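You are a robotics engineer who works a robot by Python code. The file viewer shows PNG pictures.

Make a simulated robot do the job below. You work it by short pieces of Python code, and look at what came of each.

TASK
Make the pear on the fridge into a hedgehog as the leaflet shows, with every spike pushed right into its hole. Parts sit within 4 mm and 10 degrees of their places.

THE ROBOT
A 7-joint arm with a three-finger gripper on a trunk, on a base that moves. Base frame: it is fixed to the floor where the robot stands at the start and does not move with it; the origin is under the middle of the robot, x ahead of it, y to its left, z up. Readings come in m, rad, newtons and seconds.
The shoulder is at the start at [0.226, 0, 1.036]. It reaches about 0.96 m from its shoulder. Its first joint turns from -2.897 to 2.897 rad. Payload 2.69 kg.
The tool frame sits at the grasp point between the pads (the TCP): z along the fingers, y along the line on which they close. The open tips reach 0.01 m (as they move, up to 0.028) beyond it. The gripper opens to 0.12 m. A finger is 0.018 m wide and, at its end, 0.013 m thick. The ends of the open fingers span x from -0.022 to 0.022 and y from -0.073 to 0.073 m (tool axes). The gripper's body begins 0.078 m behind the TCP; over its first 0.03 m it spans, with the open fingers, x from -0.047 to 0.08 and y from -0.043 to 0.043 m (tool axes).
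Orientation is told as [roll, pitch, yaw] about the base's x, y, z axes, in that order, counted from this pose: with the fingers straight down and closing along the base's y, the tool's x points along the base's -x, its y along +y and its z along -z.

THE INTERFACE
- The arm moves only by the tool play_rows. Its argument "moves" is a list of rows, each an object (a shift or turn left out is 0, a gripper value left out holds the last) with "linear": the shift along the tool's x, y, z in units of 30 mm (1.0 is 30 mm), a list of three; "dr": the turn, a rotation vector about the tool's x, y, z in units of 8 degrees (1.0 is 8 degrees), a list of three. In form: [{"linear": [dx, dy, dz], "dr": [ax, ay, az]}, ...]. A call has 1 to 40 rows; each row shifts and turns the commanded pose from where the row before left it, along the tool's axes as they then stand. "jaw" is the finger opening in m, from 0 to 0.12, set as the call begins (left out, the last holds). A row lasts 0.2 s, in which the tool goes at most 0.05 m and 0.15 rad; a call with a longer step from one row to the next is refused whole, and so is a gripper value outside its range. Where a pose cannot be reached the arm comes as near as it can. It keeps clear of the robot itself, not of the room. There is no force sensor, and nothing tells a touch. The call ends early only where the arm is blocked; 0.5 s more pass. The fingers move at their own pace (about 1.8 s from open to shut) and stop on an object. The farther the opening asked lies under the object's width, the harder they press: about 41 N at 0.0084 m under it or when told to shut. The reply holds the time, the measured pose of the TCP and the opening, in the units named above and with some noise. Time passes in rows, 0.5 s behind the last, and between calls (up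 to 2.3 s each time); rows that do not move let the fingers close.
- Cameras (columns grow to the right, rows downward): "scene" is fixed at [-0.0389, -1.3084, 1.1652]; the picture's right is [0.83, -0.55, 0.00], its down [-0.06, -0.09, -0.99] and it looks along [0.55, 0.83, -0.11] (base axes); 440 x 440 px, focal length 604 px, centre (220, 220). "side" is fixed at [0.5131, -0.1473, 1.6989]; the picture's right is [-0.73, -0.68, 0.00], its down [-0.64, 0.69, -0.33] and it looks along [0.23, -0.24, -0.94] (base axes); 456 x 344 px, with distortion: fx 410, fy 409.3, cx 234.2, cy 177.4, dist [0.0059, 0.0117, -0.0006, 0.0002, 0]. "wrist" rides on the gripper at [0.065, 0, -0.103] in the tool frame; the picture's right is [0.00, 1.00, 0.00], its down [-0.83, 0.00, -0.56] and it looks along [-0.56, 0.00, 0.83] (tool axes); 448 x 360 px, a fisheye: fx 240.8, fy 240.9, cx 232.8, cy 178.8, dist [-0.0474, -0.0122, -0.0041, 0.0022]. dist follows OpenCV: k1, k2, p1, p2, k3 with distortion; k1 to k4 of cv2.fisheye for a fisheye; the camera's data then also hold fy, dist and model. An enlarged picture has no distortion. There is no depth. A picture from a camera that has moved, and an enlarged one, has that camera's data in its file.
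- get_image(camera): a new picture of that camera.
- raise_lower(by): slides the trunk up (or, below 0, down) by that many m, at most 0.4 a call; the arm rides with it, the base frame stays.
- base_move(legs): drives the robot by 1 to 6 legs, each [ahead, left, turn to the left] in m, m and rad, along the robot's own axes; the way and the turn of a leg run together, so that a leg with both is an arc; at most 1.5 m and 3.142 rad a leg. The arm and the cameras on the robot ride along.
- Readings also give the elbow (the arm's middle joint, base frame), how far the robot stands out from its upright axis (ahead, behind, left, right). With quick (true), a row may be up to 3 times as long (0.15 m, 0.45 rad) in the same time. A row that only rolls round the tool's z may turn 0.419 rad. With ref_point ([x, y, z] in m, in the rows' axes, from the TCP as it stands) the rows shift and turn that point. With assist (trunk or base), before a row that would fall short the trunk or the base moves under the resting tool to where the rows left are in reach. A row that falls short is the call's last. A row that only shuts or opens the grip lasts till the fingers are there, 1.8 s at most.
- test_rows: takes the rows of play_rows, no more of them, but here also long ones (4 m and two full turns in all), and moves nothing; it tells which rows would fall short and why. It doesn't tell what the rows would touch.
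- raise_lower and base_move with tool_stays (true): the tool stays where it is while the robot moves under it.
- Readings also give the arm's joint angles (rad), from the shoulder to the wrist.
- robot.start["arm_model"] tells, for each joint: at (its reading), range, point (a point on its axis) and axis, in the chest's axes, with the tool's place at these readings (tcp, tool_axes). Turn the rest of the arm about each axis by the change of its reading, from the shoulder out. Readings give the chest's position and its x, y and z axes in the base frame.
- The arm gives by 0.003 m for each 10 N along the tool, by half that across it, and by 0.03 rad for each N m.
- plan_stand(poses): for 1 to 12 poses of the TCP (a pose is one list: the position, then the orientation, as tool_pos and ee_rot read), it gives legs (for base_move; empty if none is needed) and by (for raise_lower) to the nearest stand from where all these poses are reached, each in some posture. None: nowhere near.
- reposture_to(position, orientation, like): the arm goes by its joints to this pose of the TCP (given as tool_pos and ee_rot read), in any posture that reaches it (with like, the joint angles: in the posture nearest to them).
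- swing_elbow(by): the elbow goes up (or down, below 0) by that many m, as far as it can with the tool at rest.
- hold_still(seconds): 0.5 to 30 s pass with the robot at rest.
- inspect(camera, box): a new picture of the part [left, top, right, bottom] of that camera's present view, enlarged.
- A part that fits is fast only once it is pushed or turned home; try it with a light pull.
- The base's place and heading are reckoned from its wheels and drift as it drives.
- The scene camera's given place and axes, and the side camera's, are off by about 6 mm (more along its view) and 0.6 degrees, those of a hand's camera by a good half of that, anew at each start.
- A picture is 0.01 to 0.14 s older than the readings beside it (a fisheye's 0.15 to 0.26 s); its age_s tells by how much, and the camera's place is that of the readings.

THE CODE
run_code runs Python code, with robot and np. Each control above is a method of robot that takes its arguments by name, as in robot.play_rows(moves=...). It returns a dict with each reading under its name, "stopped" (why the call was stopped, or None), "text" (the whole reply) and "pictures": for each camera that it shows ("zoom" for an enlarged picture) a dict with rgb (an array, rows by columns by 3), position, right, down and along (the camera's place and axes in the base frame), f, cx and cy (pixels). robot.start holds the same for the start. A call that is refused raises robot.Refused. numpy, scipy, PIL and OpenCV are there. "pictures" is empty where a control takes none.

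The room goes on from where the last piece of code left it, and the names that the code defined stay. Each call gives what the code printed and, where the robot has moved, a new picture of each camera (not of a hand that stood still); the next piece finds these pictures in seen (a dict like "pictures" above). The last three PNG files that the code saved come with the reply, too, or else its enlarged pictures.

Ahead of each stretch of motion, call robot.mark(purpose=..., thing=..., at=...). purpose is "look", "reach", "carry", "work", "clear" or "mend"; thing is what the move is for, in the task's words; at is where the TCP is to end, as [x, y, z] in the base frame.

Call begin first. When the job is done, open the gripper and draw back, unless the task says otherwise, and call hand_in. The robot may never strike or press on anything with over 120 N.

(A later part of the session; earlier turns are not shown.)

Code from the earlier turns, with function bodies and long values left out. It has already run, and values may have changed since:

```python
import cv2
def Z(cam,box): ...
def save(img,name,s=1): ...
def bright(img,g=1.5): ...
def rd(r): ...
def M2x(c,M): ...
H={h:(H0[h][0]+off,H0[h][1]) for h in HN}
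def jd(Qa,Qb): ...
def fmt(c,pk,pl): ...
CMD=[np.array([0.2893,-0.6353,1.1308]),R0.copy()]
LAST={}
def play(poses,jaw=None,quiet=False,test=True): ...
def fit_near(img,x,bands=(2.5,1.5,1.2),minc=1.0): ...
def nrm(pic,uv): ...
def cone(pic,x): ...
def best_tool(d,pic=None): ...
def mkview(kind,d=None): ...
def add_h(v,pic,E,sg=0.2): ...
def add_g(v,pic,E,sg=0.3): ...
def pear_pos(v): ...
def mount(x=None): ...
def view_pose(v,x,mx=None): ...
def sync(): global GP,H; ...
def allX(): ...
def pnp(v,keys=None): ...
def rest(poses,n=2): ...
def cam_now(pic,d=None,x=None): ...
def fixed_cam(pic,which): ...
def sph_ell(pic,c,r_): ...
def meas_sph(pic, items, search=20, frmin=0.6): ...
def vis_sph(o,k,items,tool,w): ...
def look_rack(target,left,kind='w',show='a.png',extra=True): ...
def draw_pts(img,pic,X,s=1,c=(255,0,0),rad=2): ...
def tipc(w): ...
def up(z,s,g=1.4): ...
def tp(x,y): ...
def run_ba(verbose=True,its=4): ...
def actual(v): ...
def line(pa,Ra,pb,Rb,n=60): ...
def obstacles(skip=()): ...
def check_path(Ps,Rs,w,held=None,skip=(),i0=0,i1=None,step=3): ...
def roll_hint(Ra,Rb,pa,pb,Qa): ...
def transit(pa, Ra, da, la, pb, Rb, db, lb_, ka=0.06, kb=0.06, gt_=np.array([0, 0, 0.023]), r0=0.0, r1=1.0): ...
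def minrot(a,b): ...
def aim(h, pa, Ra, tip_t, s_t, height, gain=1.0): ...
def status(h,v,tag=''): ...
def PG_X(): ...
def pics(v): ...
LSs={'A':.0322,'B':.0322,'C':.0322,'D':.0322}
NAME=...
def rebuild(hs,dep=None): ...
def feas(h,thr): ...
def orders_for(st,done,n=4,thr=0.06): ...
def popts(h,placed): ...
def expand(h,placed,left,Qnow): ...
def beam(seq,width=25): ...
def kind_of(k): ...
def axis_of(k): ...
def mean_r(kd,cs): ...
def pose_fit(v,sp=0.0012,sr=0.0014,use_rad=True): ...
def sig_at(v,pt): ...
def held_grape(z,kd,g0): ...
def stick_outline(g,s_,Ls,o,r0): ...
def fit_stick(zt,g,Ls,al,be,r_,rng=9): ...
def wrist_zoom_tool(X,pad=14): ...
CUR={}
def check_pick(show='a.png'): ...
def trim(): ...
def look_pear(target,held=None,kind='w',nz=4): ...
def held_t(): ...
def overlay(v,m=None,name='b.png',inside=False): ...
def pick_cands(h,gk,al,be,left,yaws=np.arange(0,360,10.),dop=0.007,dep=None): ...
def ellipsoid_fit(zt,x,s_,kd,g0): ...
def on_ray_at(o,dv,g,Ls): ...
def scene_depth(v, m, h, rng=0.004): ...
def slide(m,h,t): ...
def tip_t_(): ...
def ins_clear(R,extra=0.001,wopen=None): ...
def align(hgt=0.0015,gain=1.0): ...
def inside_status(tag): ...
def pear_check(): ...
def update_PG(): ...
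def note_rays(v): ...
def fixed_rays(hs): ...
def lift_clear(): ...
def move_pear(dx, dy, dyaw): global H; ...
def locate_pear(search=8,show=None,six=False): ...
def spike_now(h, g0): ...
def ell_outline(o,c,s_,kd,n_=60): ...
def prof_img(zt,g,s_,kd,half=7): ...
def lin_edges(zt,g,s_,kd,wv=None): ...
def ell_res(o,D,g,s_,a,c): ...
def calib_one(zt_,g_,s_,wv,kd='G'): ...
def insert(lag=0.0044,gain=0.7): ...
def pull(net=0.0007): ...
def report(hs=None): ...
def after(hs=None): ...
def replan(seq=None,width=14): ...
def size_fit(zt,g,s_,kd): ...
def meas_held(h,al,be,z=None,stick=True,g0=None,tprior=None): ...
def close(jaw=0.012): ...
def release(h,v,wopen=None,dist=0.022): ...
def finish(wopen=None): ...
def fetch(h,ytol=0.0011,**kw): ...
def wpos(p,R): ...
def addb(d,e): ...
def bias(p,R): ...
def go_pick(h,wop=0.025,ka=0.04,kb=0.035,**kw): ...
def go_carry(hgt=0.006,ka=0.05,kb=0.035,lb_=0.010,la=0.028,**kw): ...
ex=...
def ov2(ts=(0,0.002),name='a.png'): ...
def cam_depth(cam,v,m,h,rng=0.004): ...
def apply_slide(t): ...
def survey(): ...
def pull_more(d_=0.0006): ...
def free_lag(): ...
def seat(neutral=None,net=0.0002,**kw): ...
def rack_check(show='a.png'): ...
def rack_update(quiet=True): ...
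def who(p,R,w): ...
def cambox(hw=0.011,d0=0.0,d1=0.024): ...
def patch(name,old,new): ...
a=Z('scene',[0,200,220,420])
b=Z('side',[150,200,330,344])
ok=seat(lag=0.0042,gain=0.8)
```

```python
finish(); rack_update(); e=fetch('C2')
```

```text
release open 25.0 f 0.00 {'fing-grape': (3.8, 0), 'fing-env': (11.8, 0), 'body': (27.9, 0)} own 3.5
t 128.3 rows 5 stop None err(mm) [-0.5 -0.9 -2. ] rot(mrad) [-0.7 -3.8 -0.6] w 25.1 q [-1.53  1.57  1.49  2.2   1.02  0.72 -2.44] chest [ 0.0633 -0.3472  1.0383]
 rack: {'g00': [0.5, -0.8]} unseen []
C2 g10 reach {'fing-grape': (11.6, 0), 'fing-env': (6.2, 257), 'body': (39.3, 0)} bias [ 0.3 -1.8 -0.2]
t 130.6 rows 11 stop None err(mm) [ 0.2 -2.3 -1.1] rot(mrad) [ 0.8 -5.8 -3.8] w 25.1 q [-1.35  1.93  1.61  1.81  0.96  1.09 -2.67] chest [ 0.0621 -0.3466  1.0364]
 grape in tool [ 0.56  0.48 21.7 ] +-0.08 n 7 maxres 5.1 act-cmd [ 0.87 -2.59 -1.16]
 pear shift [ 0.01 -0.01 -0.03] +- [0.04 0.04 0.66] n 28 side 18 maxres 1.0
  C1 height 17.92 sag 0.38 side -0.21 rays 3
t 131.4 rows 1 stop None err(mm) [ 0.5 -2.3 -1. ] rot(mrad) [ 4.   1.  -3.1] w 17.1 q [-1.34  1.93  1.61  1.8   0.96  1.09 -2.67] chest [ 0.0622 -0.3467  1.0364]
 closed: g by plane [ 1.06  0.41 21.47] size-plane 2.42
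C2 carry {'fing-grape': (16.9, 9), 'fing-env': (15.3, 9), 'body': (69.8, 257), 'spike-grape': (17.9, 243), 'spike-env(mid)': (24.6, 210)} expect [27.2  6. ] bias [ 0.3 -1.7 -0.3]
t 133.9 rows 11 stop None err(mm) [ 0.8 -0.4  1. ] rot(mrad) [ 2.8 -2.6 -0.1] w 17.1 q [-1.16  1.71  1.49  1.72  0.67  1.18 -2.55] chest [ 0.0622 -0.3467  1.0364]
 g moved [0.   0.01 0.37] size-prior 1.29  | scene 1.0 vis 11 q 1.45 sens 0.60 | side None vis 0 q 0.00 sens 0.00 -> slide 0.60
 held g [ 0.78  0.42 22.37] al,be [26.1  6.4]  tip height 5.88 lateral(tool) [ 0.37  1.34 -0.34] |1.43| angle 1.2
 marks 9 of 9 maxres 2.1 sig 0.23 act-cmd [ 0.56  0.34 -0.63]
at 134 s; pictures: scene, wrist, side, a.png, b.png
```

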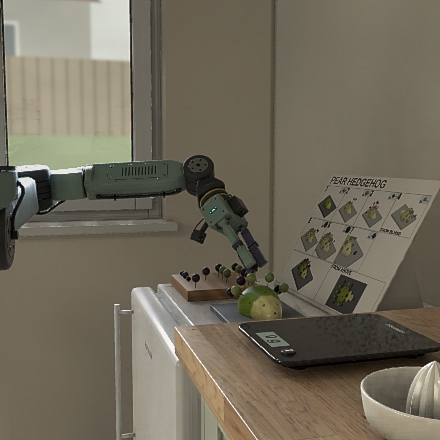

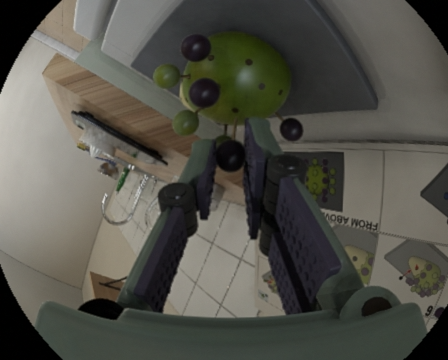

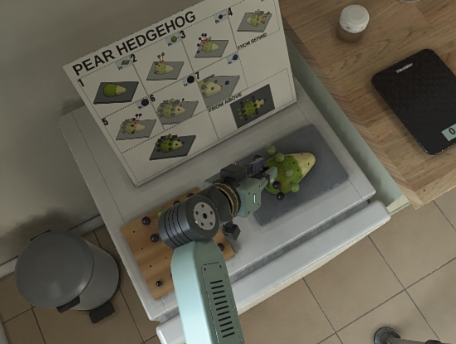

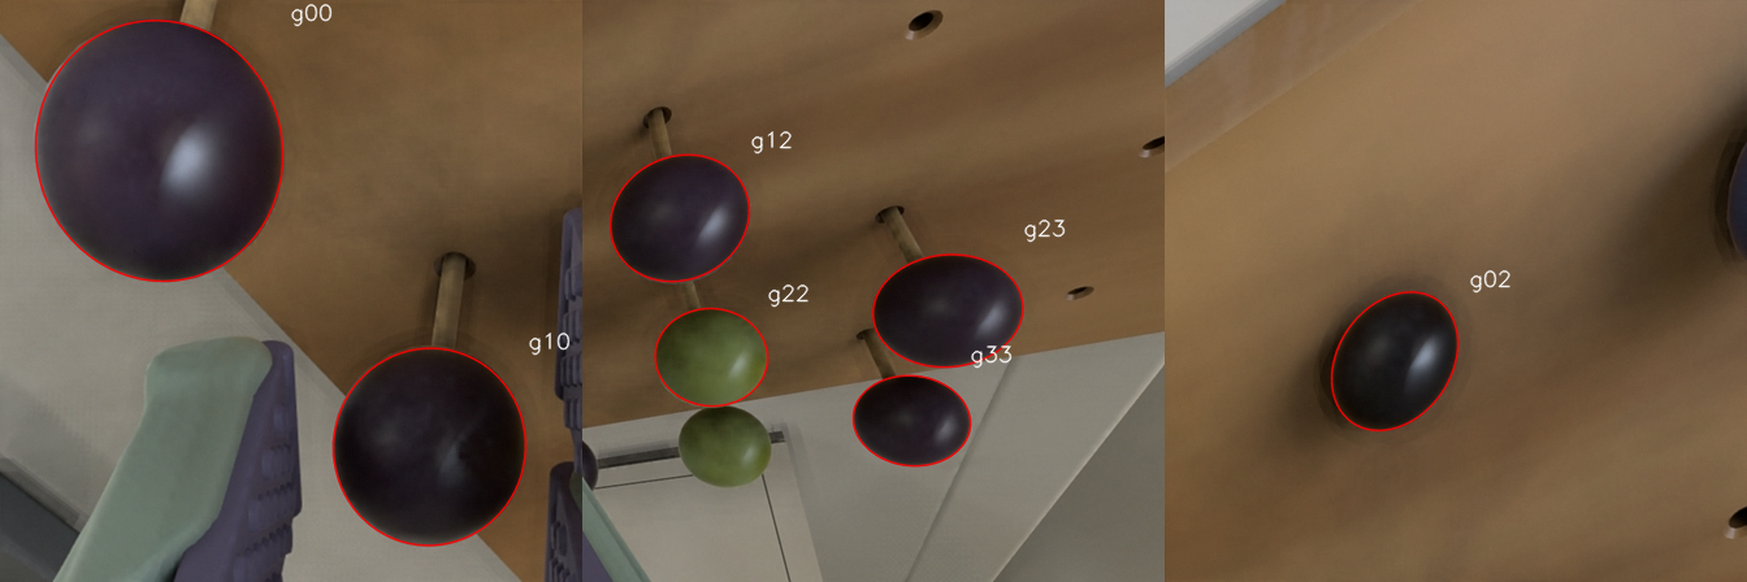

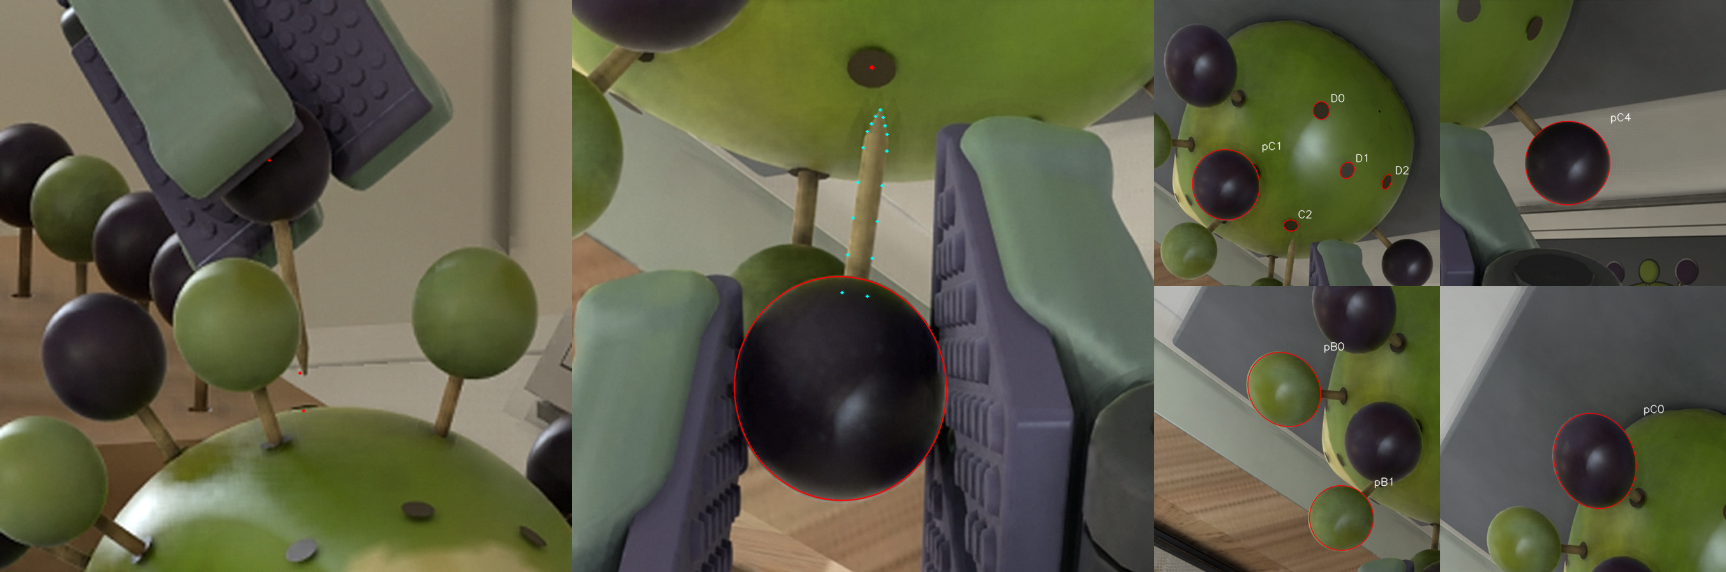

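```python
apply_slide(0.0006);ok=seat(lag=0.0042,gain=0.8);print(ok)
```

```text
held g [ 0.5   0.42 22.9 ] al,be [26.3  6.4]  tip height 5.53 lateral(tool) [ 0.06  1.32 -0.18] |1.33| angle 0.9
 clearance when in {'fing-grape': (5.4, 17), 'fing-env': (6.7, 17), 'body': (53.8, 17)} free lag -0.39
t 136.4 rows 12 stop None err(mm) [-0.3 -1.1  2.8] rot(mrad) [ 1.6 -5.2  2.2] w 16.9 q [-1.15  1.68  1.51  1.75  0.7   1.15 -2.57] chest [ 0.0613 -0.3467  1.0362]
 pressed: grape height 18.25 (ray 18.91) lateral 1.02 | hand 17.69 cmd 14.16 lag 3.53 | slip [-0.6 -0.1 -0.3] marks 7 maxres 2.2 sig 0.22
 pear shift [-0.    0.    0.19] +- [0.08 0.06 1.16] n 23 side 12 maxres 1.6
NOT HOME
False
at 136 s; pictures: scene, wrist, side, c.png
```

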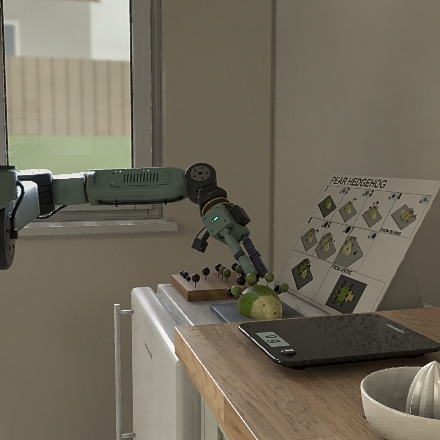

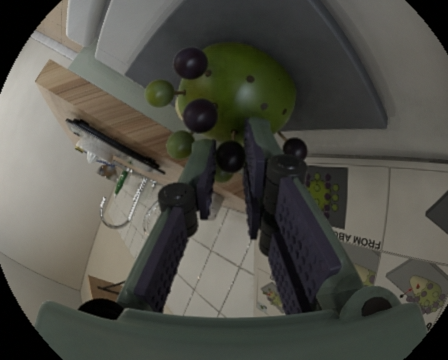

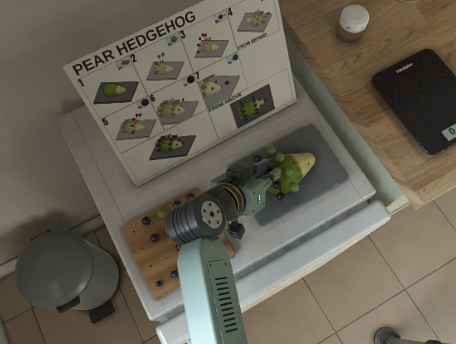

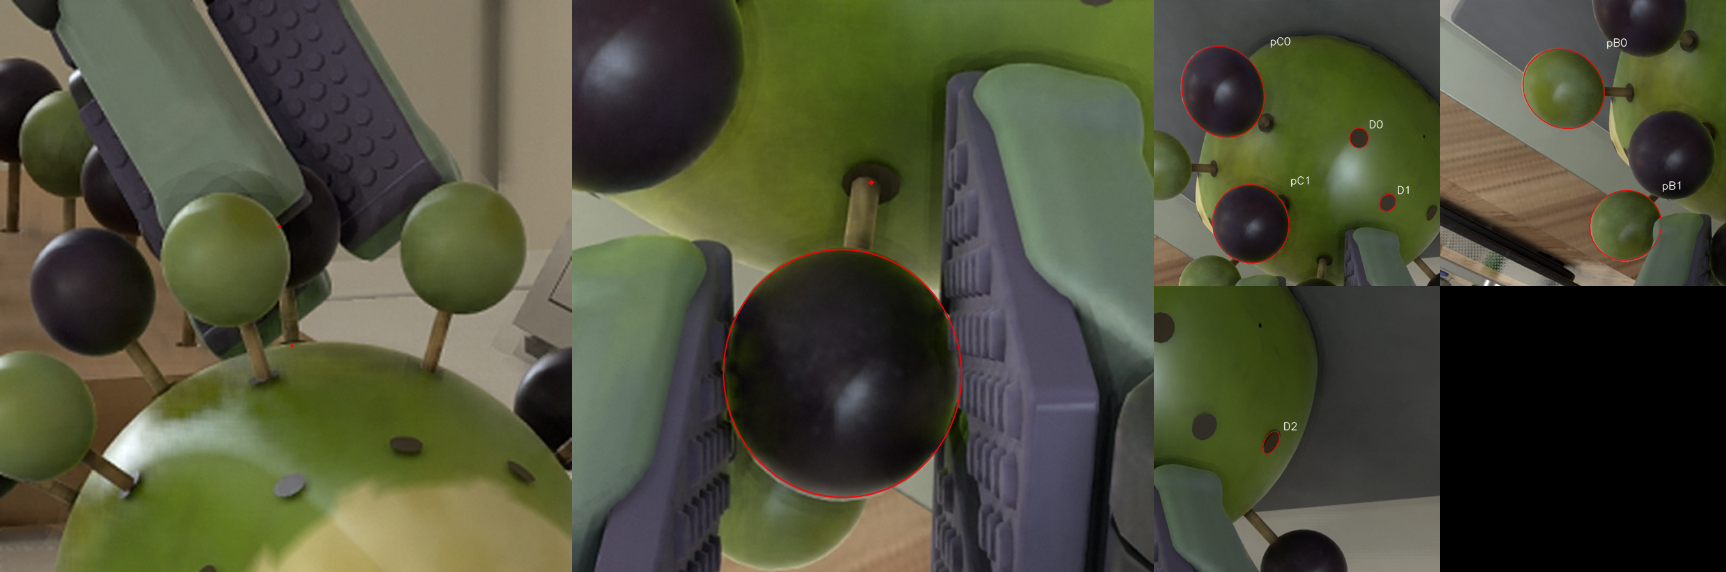

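```python
def side_err():
    h=CUR['h'];n=H[h][1];pa,Ra=actual(CUR['v']);mp,_=mount();o=pa+Ra@mp;dv=CUR['gw']-o;dv/=np.linalg.norm(dv);w=np.cross(dv,n);w/=np.linalg.norm(w)
    return w*((CUR['gw']-H[h][0])@w)
def press_more(d_=0.0008,k=1.0):
    h=CUR['h'];n=H[h][1];se=side_err();print(' side error',np.round(se@CMD[1]*1000,2));g0=CUR['ghr']
    robot.mark(purpose="work",thing=NAME[h[0]],at=[float(a) for a in CMD[0]-k*se-n*d_])
    play(rest([(CMD[0]-k*se-n*d_,CMD[1])]));inside_status('pressed');print(' spike moved by %.2f'%((CUR['ghr']-g0)*1000),'side',np.round(side_err()@CMD[1]*1000,2))
press_more(0.0009,1.0)
```

```text
side error [ 0.04 -0.38  0.03]
t 137.1 rows 3 stop None err(mm) [-0.5 -0.9  3.6] rot(mrad) [ 0.8 -2.9  1.2] w 16.9 q [-1.15  1.68  1.51  1.75  0.71  1.15 -2.57] chest [ 0.0611 -0.3466  1.0362]
 pressed: grape height 17.66 (ray 18.44) lateral 1.19 | hand 17.01 cmd 13.26 lag 3.75 | slip [-0.7 -0.1 -0.4] marks 7 maxres 2.1 sig 0.21
 spike moved by -0.47 side [ 0.05 -0.37  0.02]
at 137 s; pictures: scene, wrist, side, c.png
```

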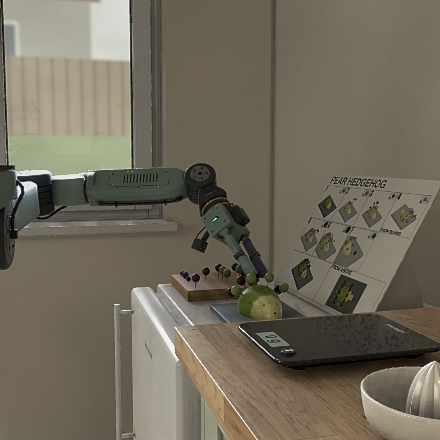

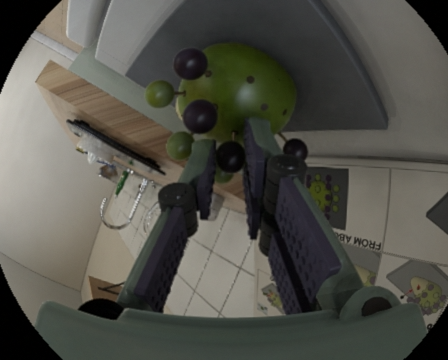

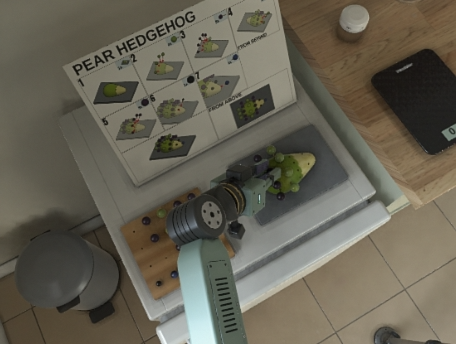

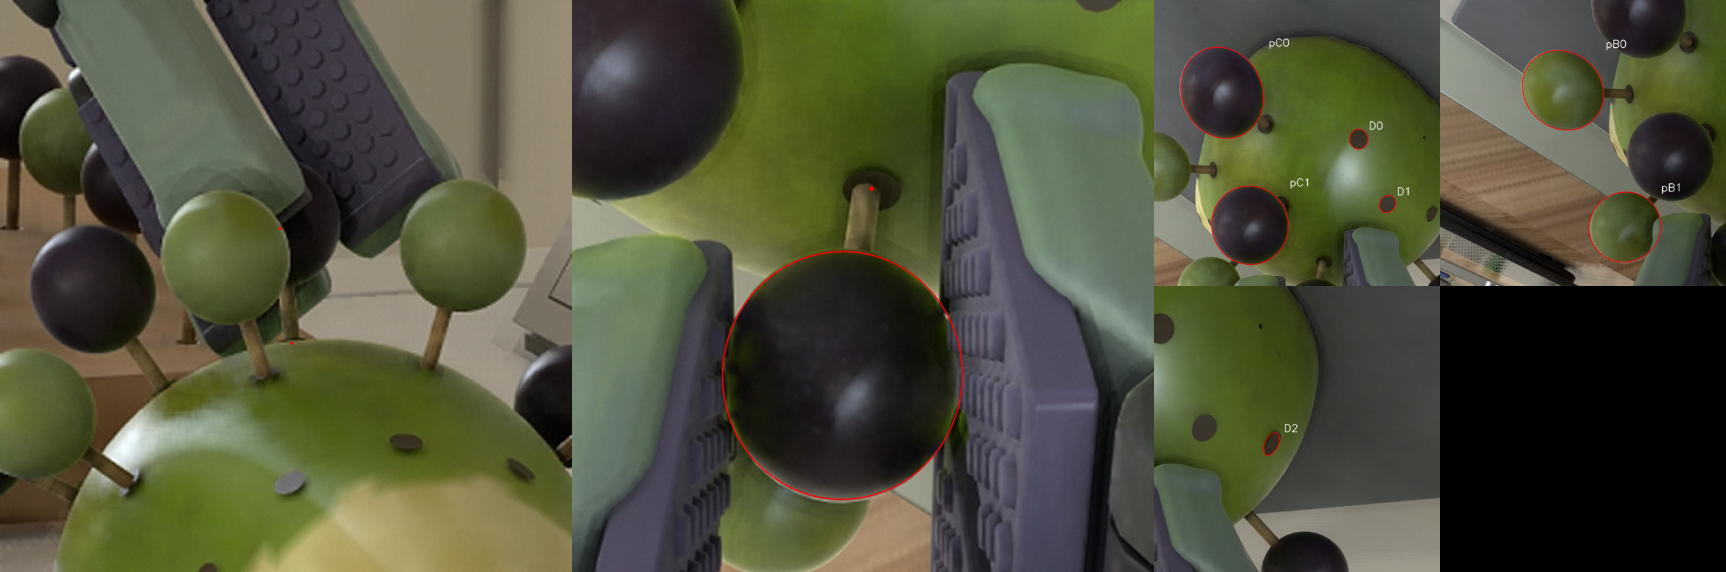

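```python
press_more(0.0013,1.0)
```

```text
side error [ 0.05 -0.37  0.02]
t 137.8 rows 3 stop None err(mm) [-0.8 -0.5  4.9] rot(mrad) [ 0.8 -2.9  1.2] w 16.9 q [-1.15  1.68  1.51  1.75  0.71  1.15 -2.57] chest [ 0.0611 -0.3466  1.0362]
 pressed: grape height 17.71 (ray 18.49) lateral 1.19 | hand 17.05 cmd 11.96 lag 5.09 | slip [-0.7 -0.1 -0.4] marks 7 maxres 2.4 sig 0.21
 spike moved by 0.05 side [ 0.05 -0.39  0.03]
at 138 s; pictures: scene, wrist, side, c.png
```

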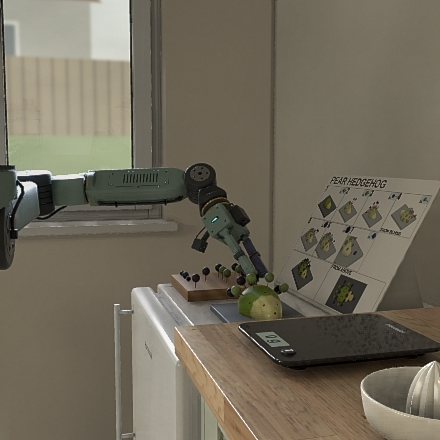

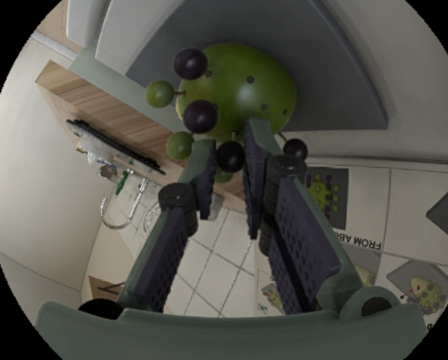

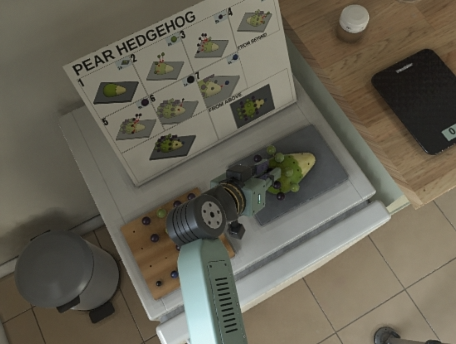

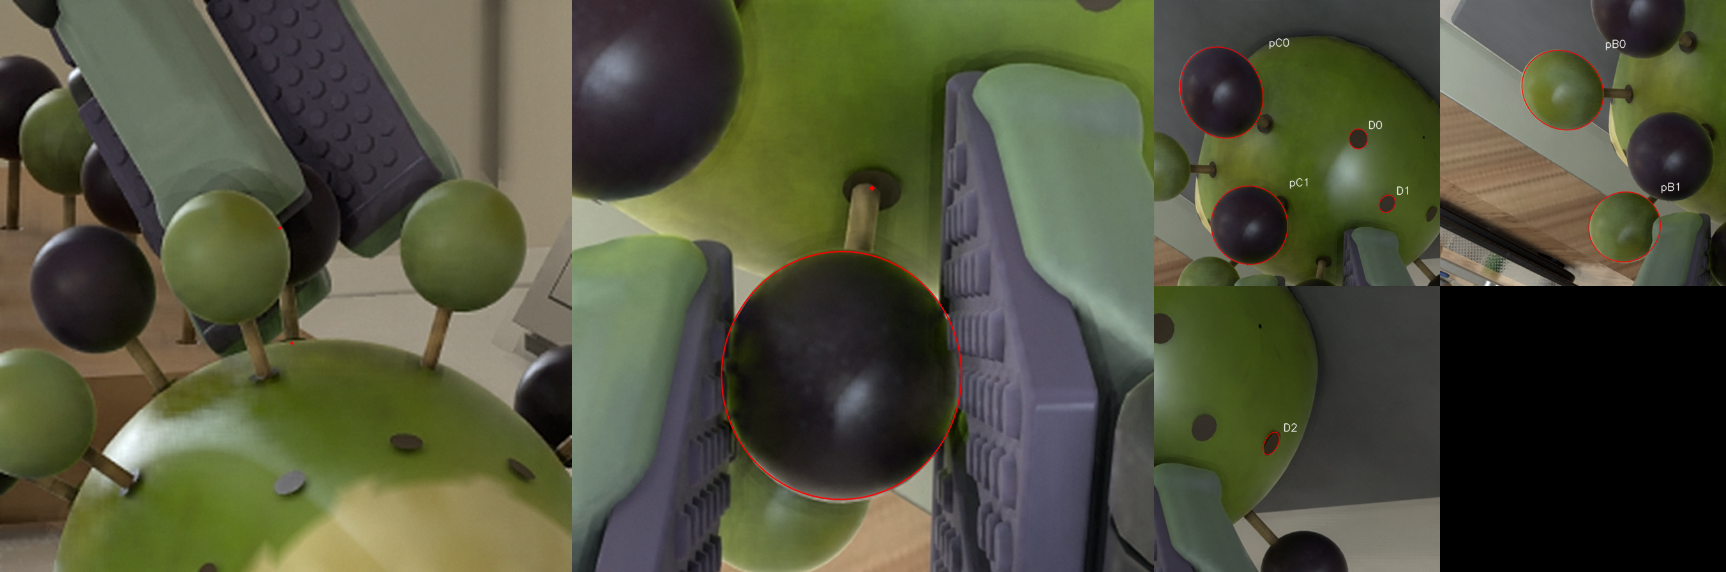

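```python
print(CUR['neutral']);print(pull(0.0002))
```

```text
-0.0006637371959410592
t 138.7 rows 4 stop None err(mm) [-1.2 -2.9 -0.4] rot(mrad) [ 5.3  1.2 -3.8] w 16.9 q [-1.14  1.69  1.51  1.74  0.7   1.16 -2.57] chest [ 0.0614 -0.3469  1.036 ]
 pulled: grape height 17.57 (ray 18.61) lateral 1.52 | hand 16.91 cmd 17.92 lag -1.00 | slip [-0.7 -0.1 -0.4] marks 7 maxres 6.1 sig 0.23
 spike moved by 0.12
0.00011886666373072188
at 139 s; pictures: scene, wrist, side, c.png
```

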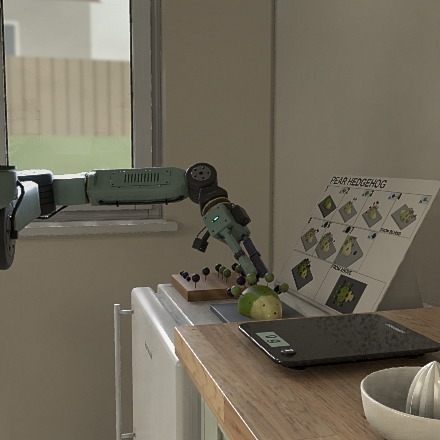

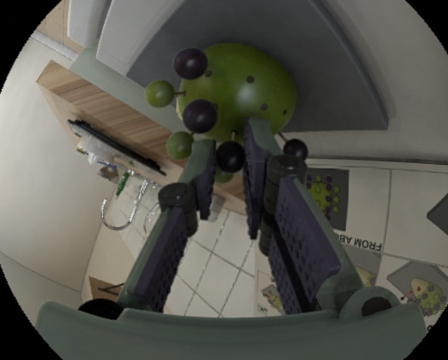

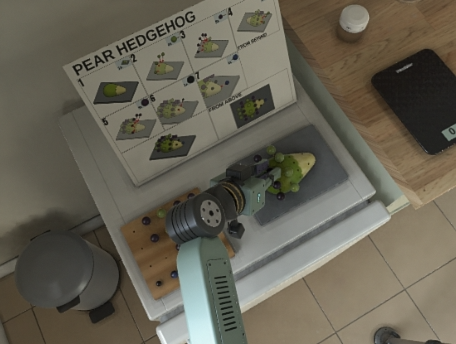

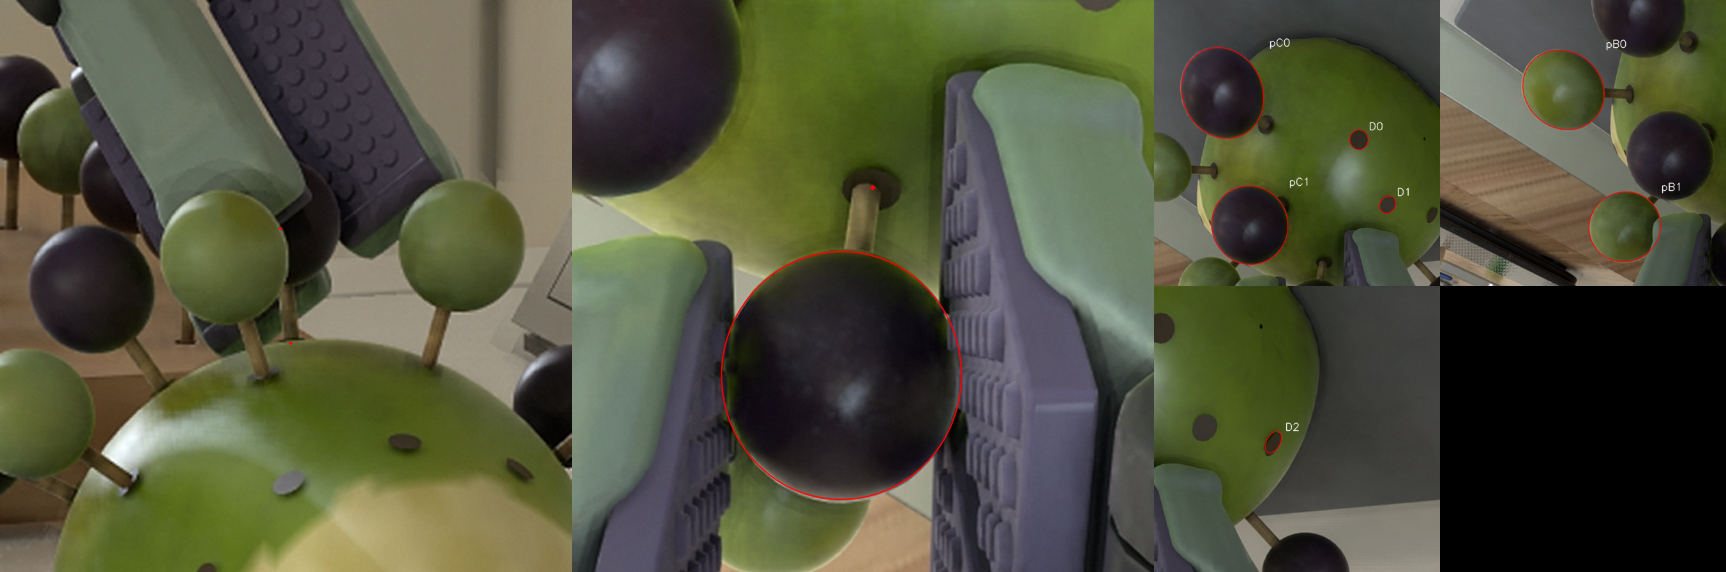

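```python
finish(); rack_update(); e=fetch('C3',ytol=0.0008)
```

```text
release open 20.3 f 0.00 {'fing-grape': (3.7, 0), 'fing-env': (6.4, 0), 'body': (54.6, 0)} own 0.8
t 140.3 rows 5 stop None err(mm) [-1.1 -0.4 -0.1] rot(mrad) [ 0.1 -6.6 -2.8] w 20.5 q [-1.17  1.69  1.48  1.72  0.68  1.2  -2.54] chest [ 0.0616 -0.3469  1.0361]
 rack: {'g30': [0.4, -0.1], 'g31': [0.4, -0.2]} unseen ['g02', 'g03', 'g12', 'g21', 'g22', 'g23', 'g32']
C3 g12 reach {'fing-grape': (8.2, 257), 'fing-env': (4.2, 257), 'body': (64.5, 257)} bias [ 0.2 -2.1 -0.1]
t 143.0 rows 12 stop None err(mm) [ 0.4 -0.5 -0.3] rot(mrad) [ 0.6 -0.5  2.2] w 24.2 q [-1.5   1.72  1.55  1.76  0.99  0.99 -2.43] chest [ 0.0628 -0.3461  1.0376]
 grape in tool [-0.17  0.2  21.78] +-0.12 n 5 maxres 6.4 act-cmd [ 0.83 -2.33 -1.22]
 pear shift [ 0.   -0.02  0.03] +- [0.04 0.04 0.71] n 28 side 18 maxres 2.6
  C2 height 18.41 sag 0.44 side 0.25 rays 2
t 143.8 rows 1 stop None err(mm) [ 0.5 -0.5 -0.1] rot(mrad) [ 0.7 -3.5  1.2] w 16.6 q [-1.5   1.72  1.55  1.76  0.99  0.99 -2.43] chest [ 0.0629 -0.346   1.0376]
 closed: g by plane [ 0.95  0.29 20.84] size-plane 2.26
C3 carry {'fing-grape': (14.5, 9), 'fing-env': (12.9, 9), 'body': (73.2, 9), 'spike-grape': (17.5, 243), 'spike-env(mid)': (24.4, 210)} expect [42.5 -0. ] bias [ 0.1 -1.  -0.3]
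t 146.5 rows 13 stop None err(mm) [-0.8 -3.1  0.3] rot(mrad) [ 0.4 -0.3 -2.2] w 16.6 q [-1.    1.8   1.62  1.54  0.55  1.21 -2.87] chest [ 0.0634 -0.3465  1.035 ]
 g moved [-0.33  0.15  0.67] size-prior 3.10  | scene 1.8 vis 11 q 1.86 sens 0.82 | side -0.3 vis 17 q 1.89 sens 0.60 -> slide 0.78
 held g [ 0.25  0.44 22.19] al,be [41.4  0.4]  tip height 5.03 lateral(tool) [-1.9  -1.21  1.74] |2.85| angle 1.2
 marks 10 of 10 maxres 4.3 sig 0.16 act-cmd [-0.88 -2.45  0.32]
at 147 s; pictures: scene, wrist, side, a.png, b.png
```

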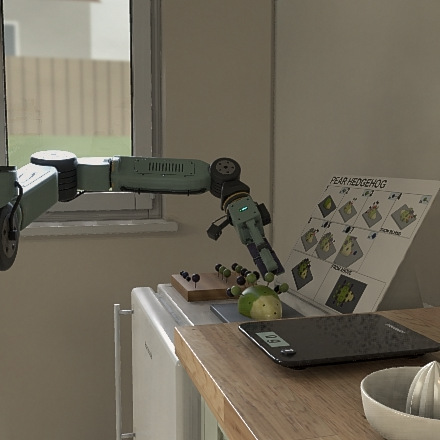

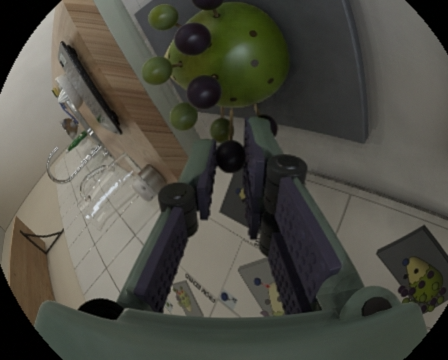

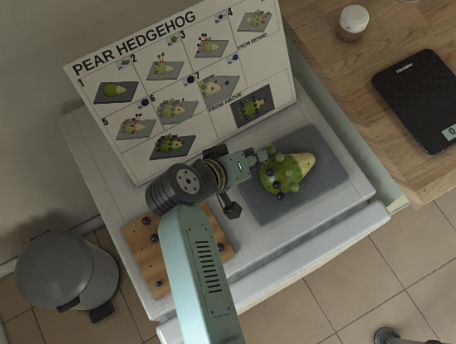

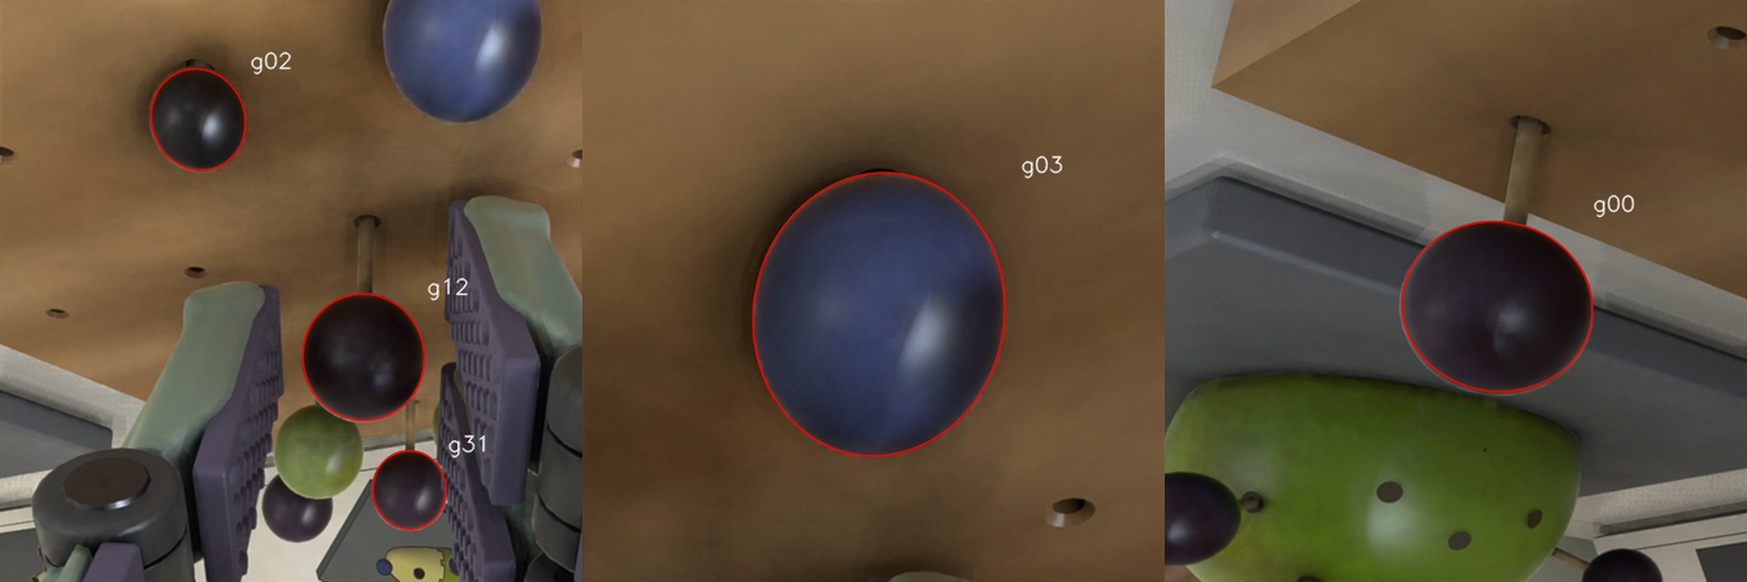

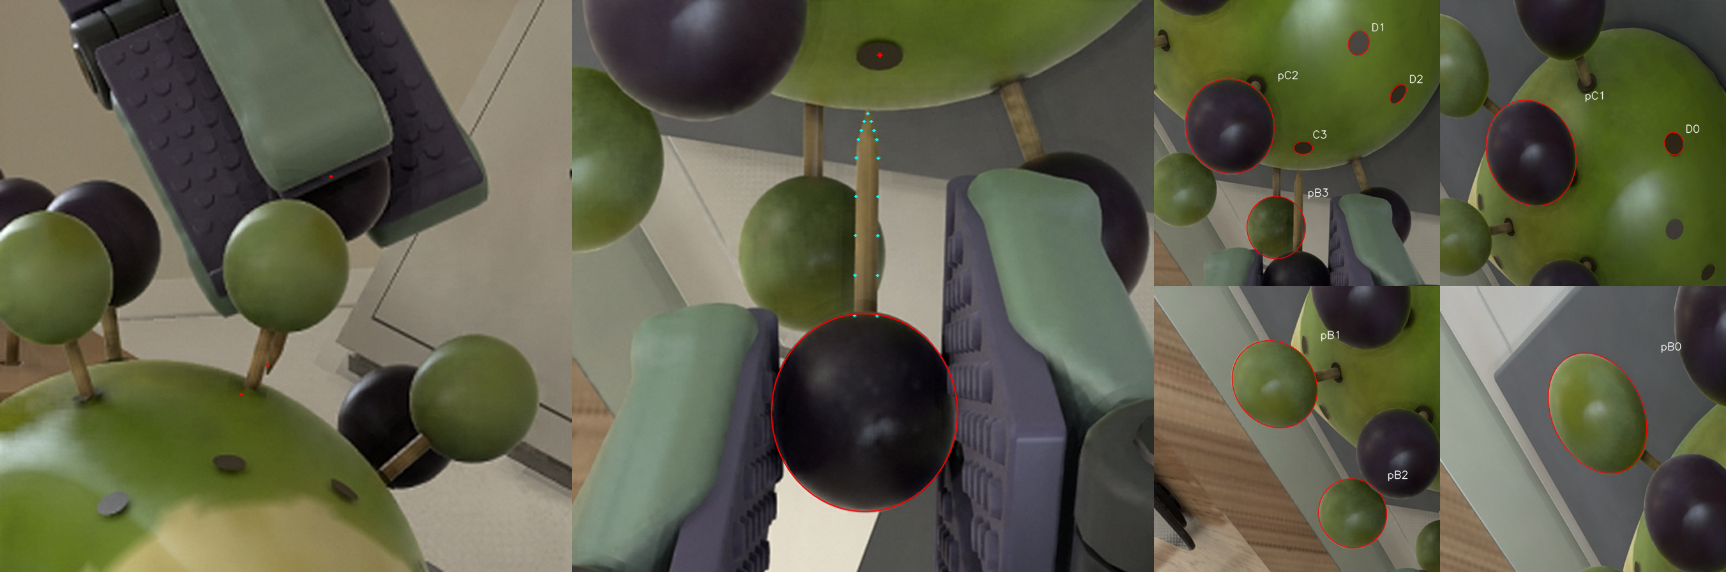

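```python
v=CUR['v'];print([(o[0],np.round(r_,1).tolist()) for o,r_ in zip(v['obs'],v['res'])])
def realign(**kw):
    CUR['al'],CUR['be']=np.arctan2(CUR['s'][0],CUR['s'][2]),np.arcsin(CUR['s'][1]);return align(**kw)
note_rays(v);update_PG();report()
realign(hgt=0.0018)
```

```text
[('C3', [0.3, 0.8]), ('D2', [-0.3, 2.0]), ('D1', [-0.3, -1.1]), ('pC2', [-4.3, -0.8]), ('pB3', [-0.7, -0.5]), ('pB2', [0.8, 0.1]), ('pB1', [0.4, 0.0]), ('D0', [-0.0, -0.6]), ('pC1', [1.6, -0.9]), ('pB0', [0.9, 0.7])]
  B1 height 17.89 sag 0.11 side -0.57 rays 12
  B0 height 17.97 sag 0.58 side -0.19 rays 9
  B2 height 17.70 sag 0.29 side 0.37 rays 7
  B3 height 17.81 sag 0.45 side 0.31 rays 5
  C4 height 17.69 sag 0.03 side 0.53 rays 4
  C0 height 17.69 sag -0.02 side -0.21 rays 5
  C1 height 17.94 sag 0.35 side -0.19 rays 5
  C2 height 18.00 sag 0.53 side 0.10 rays 3
 clearance when in {'fing-grape': (2.3, 17), 'fing-env': (1.4, 17), 'body': (75.6, 17)}
t 147.7 rows 5 stop None err(mm) [-1.3 -0.3  0.8] rot(mrad) [-1.3  2.  -0.5] w 16.6 q [-1.    1.8   1.63  1.52  0.54  1.24 -2.87] chest [ 0.0634 -0.3465  1.0351]
 g moved [-0.28  0.01  0.46] size-prior 2.14  | scene 1.6 vis 7 q 1.50 sens 0.83 | side 0.4 vis 18 q 1.76 sens 0.60 -> slide 0.82
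 held g [-0.42  0.45 23.37] al,be [44.1  0.4]  tip height 2.18 lateral(tool) [ 0.91  1.07 -0.82] |1.62| angle 2.6
 marks 8 of 8 maxres 2.1 sig 0.21 act-cmd [-0.42 -0.79  0.38]
at 148 s; pictures: scene, wrist, side, b.png
```

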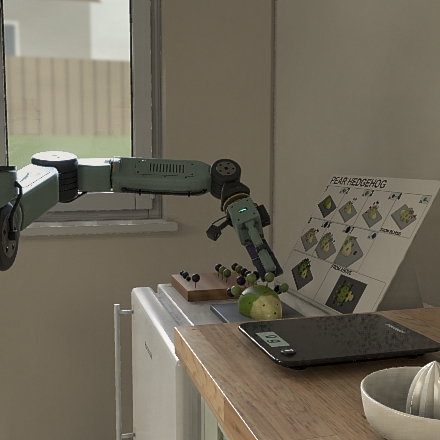

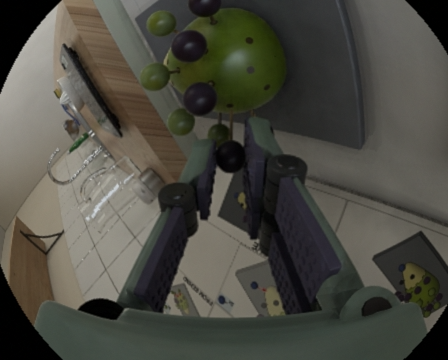

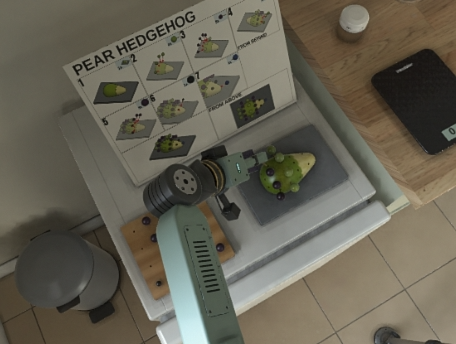

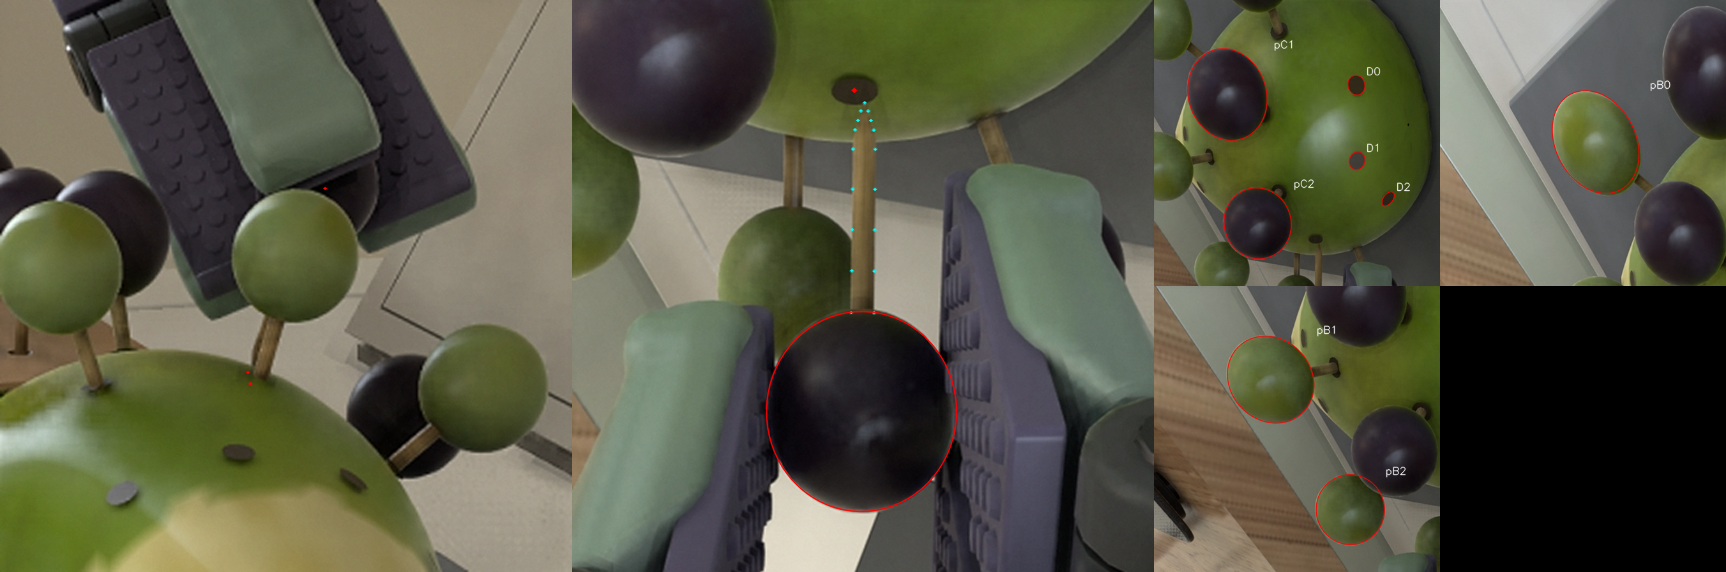

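```python
pa,Ra=actual(CUR['v']);print(ins_clear(Ra));ov2((-0.0008,0))
```

```text
{'fing-grape': (3.3, 17), 'fing-env': (2.1, 17), 'body': (75.5, 17)}
at 148 s; pictures: a.png
```

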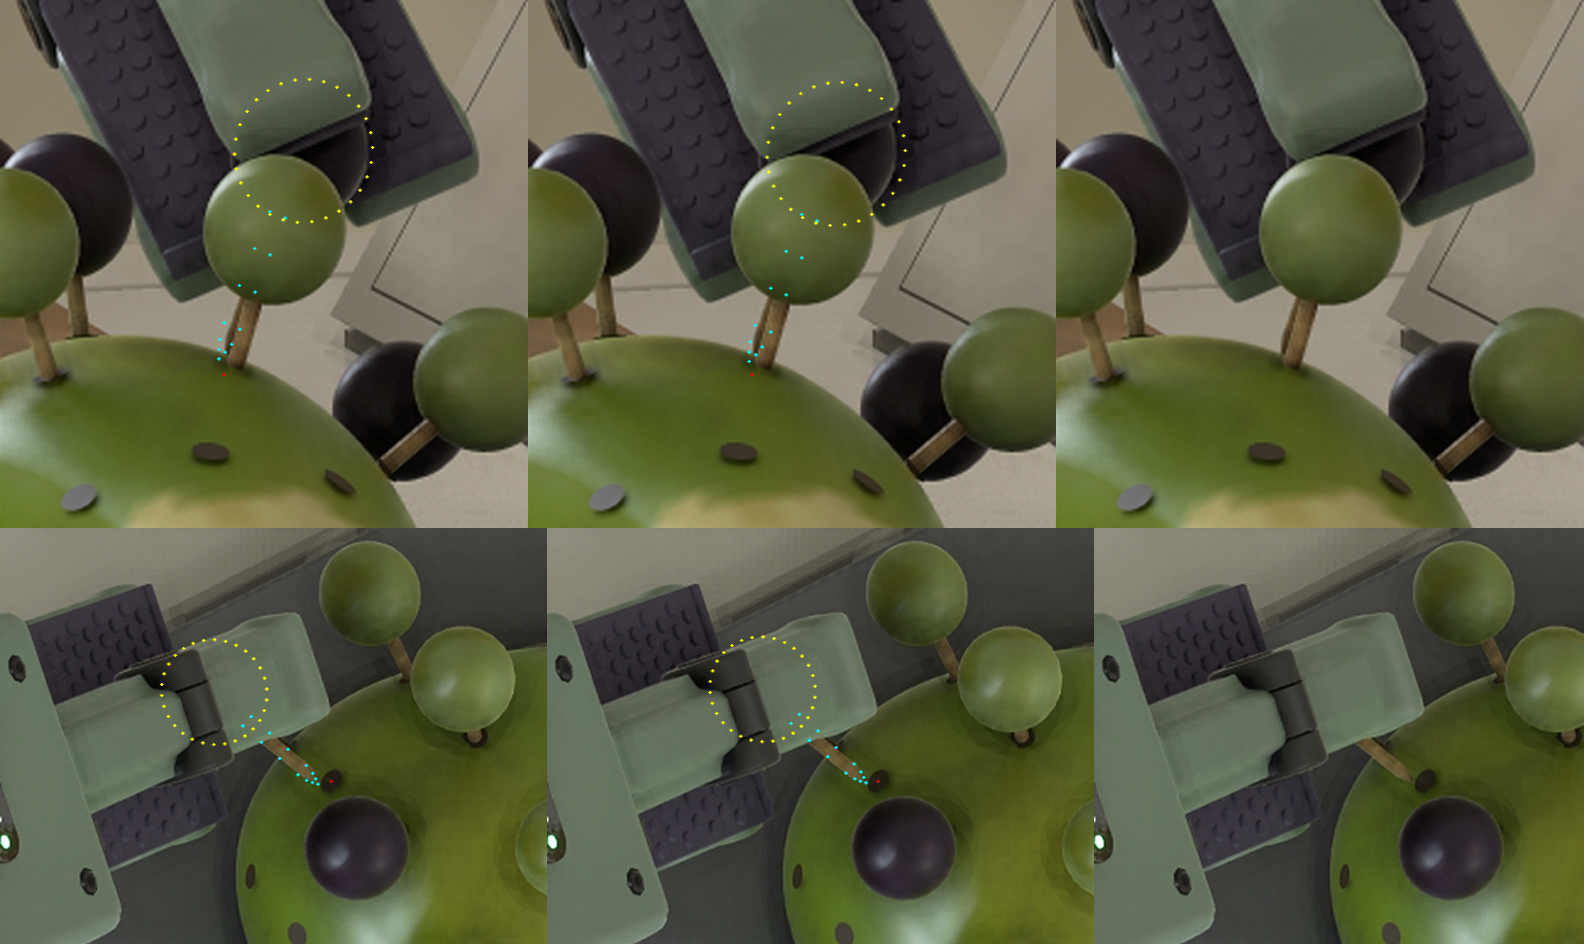

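```python
def set_held(t,dal=None,al=None):
    # grape slid by t along the hand camera's ray; the stick keeps its direction in the hand camera's picture
    h=CUR['h'];m=CUR['m'];mp,_=mount();Ls=LSs[h[0]];dg=m['g']-mp;dg/=np.linalg.norm(dg);w=np.cross(dg,m['s']);w/=np.linalg.norm(w)
    a0=np.arctan2(m['s'][0],m['s'][2]);da=np.radians(dal) if al is None else np.radians(al)-a0
    m['g']=m['g']+dg*t;m['s']=ex(w*np.sign(w[1])*da)@m['s'];m['tip']=m['g']+Ls*m['s'];apply_slide(0)
set_held(-0.0017,al=40.7);print(ins_clear(Ra));overlay(CUR['v'],CUR['m']);ov2((0,))
```

```text
held g [ 0.38  0.45 21.87] al,be [40.7  0.4]  tip height 2.75 lateral(tool) [ 0.68  1.07 -0.62] |1.41| angle 0.8
{'fing-grape': (2.0, 17), 'fing-env': (1.0, 17), 'body': (75.3, 17)}
at 148 s; pictures: b.png, a.png
```

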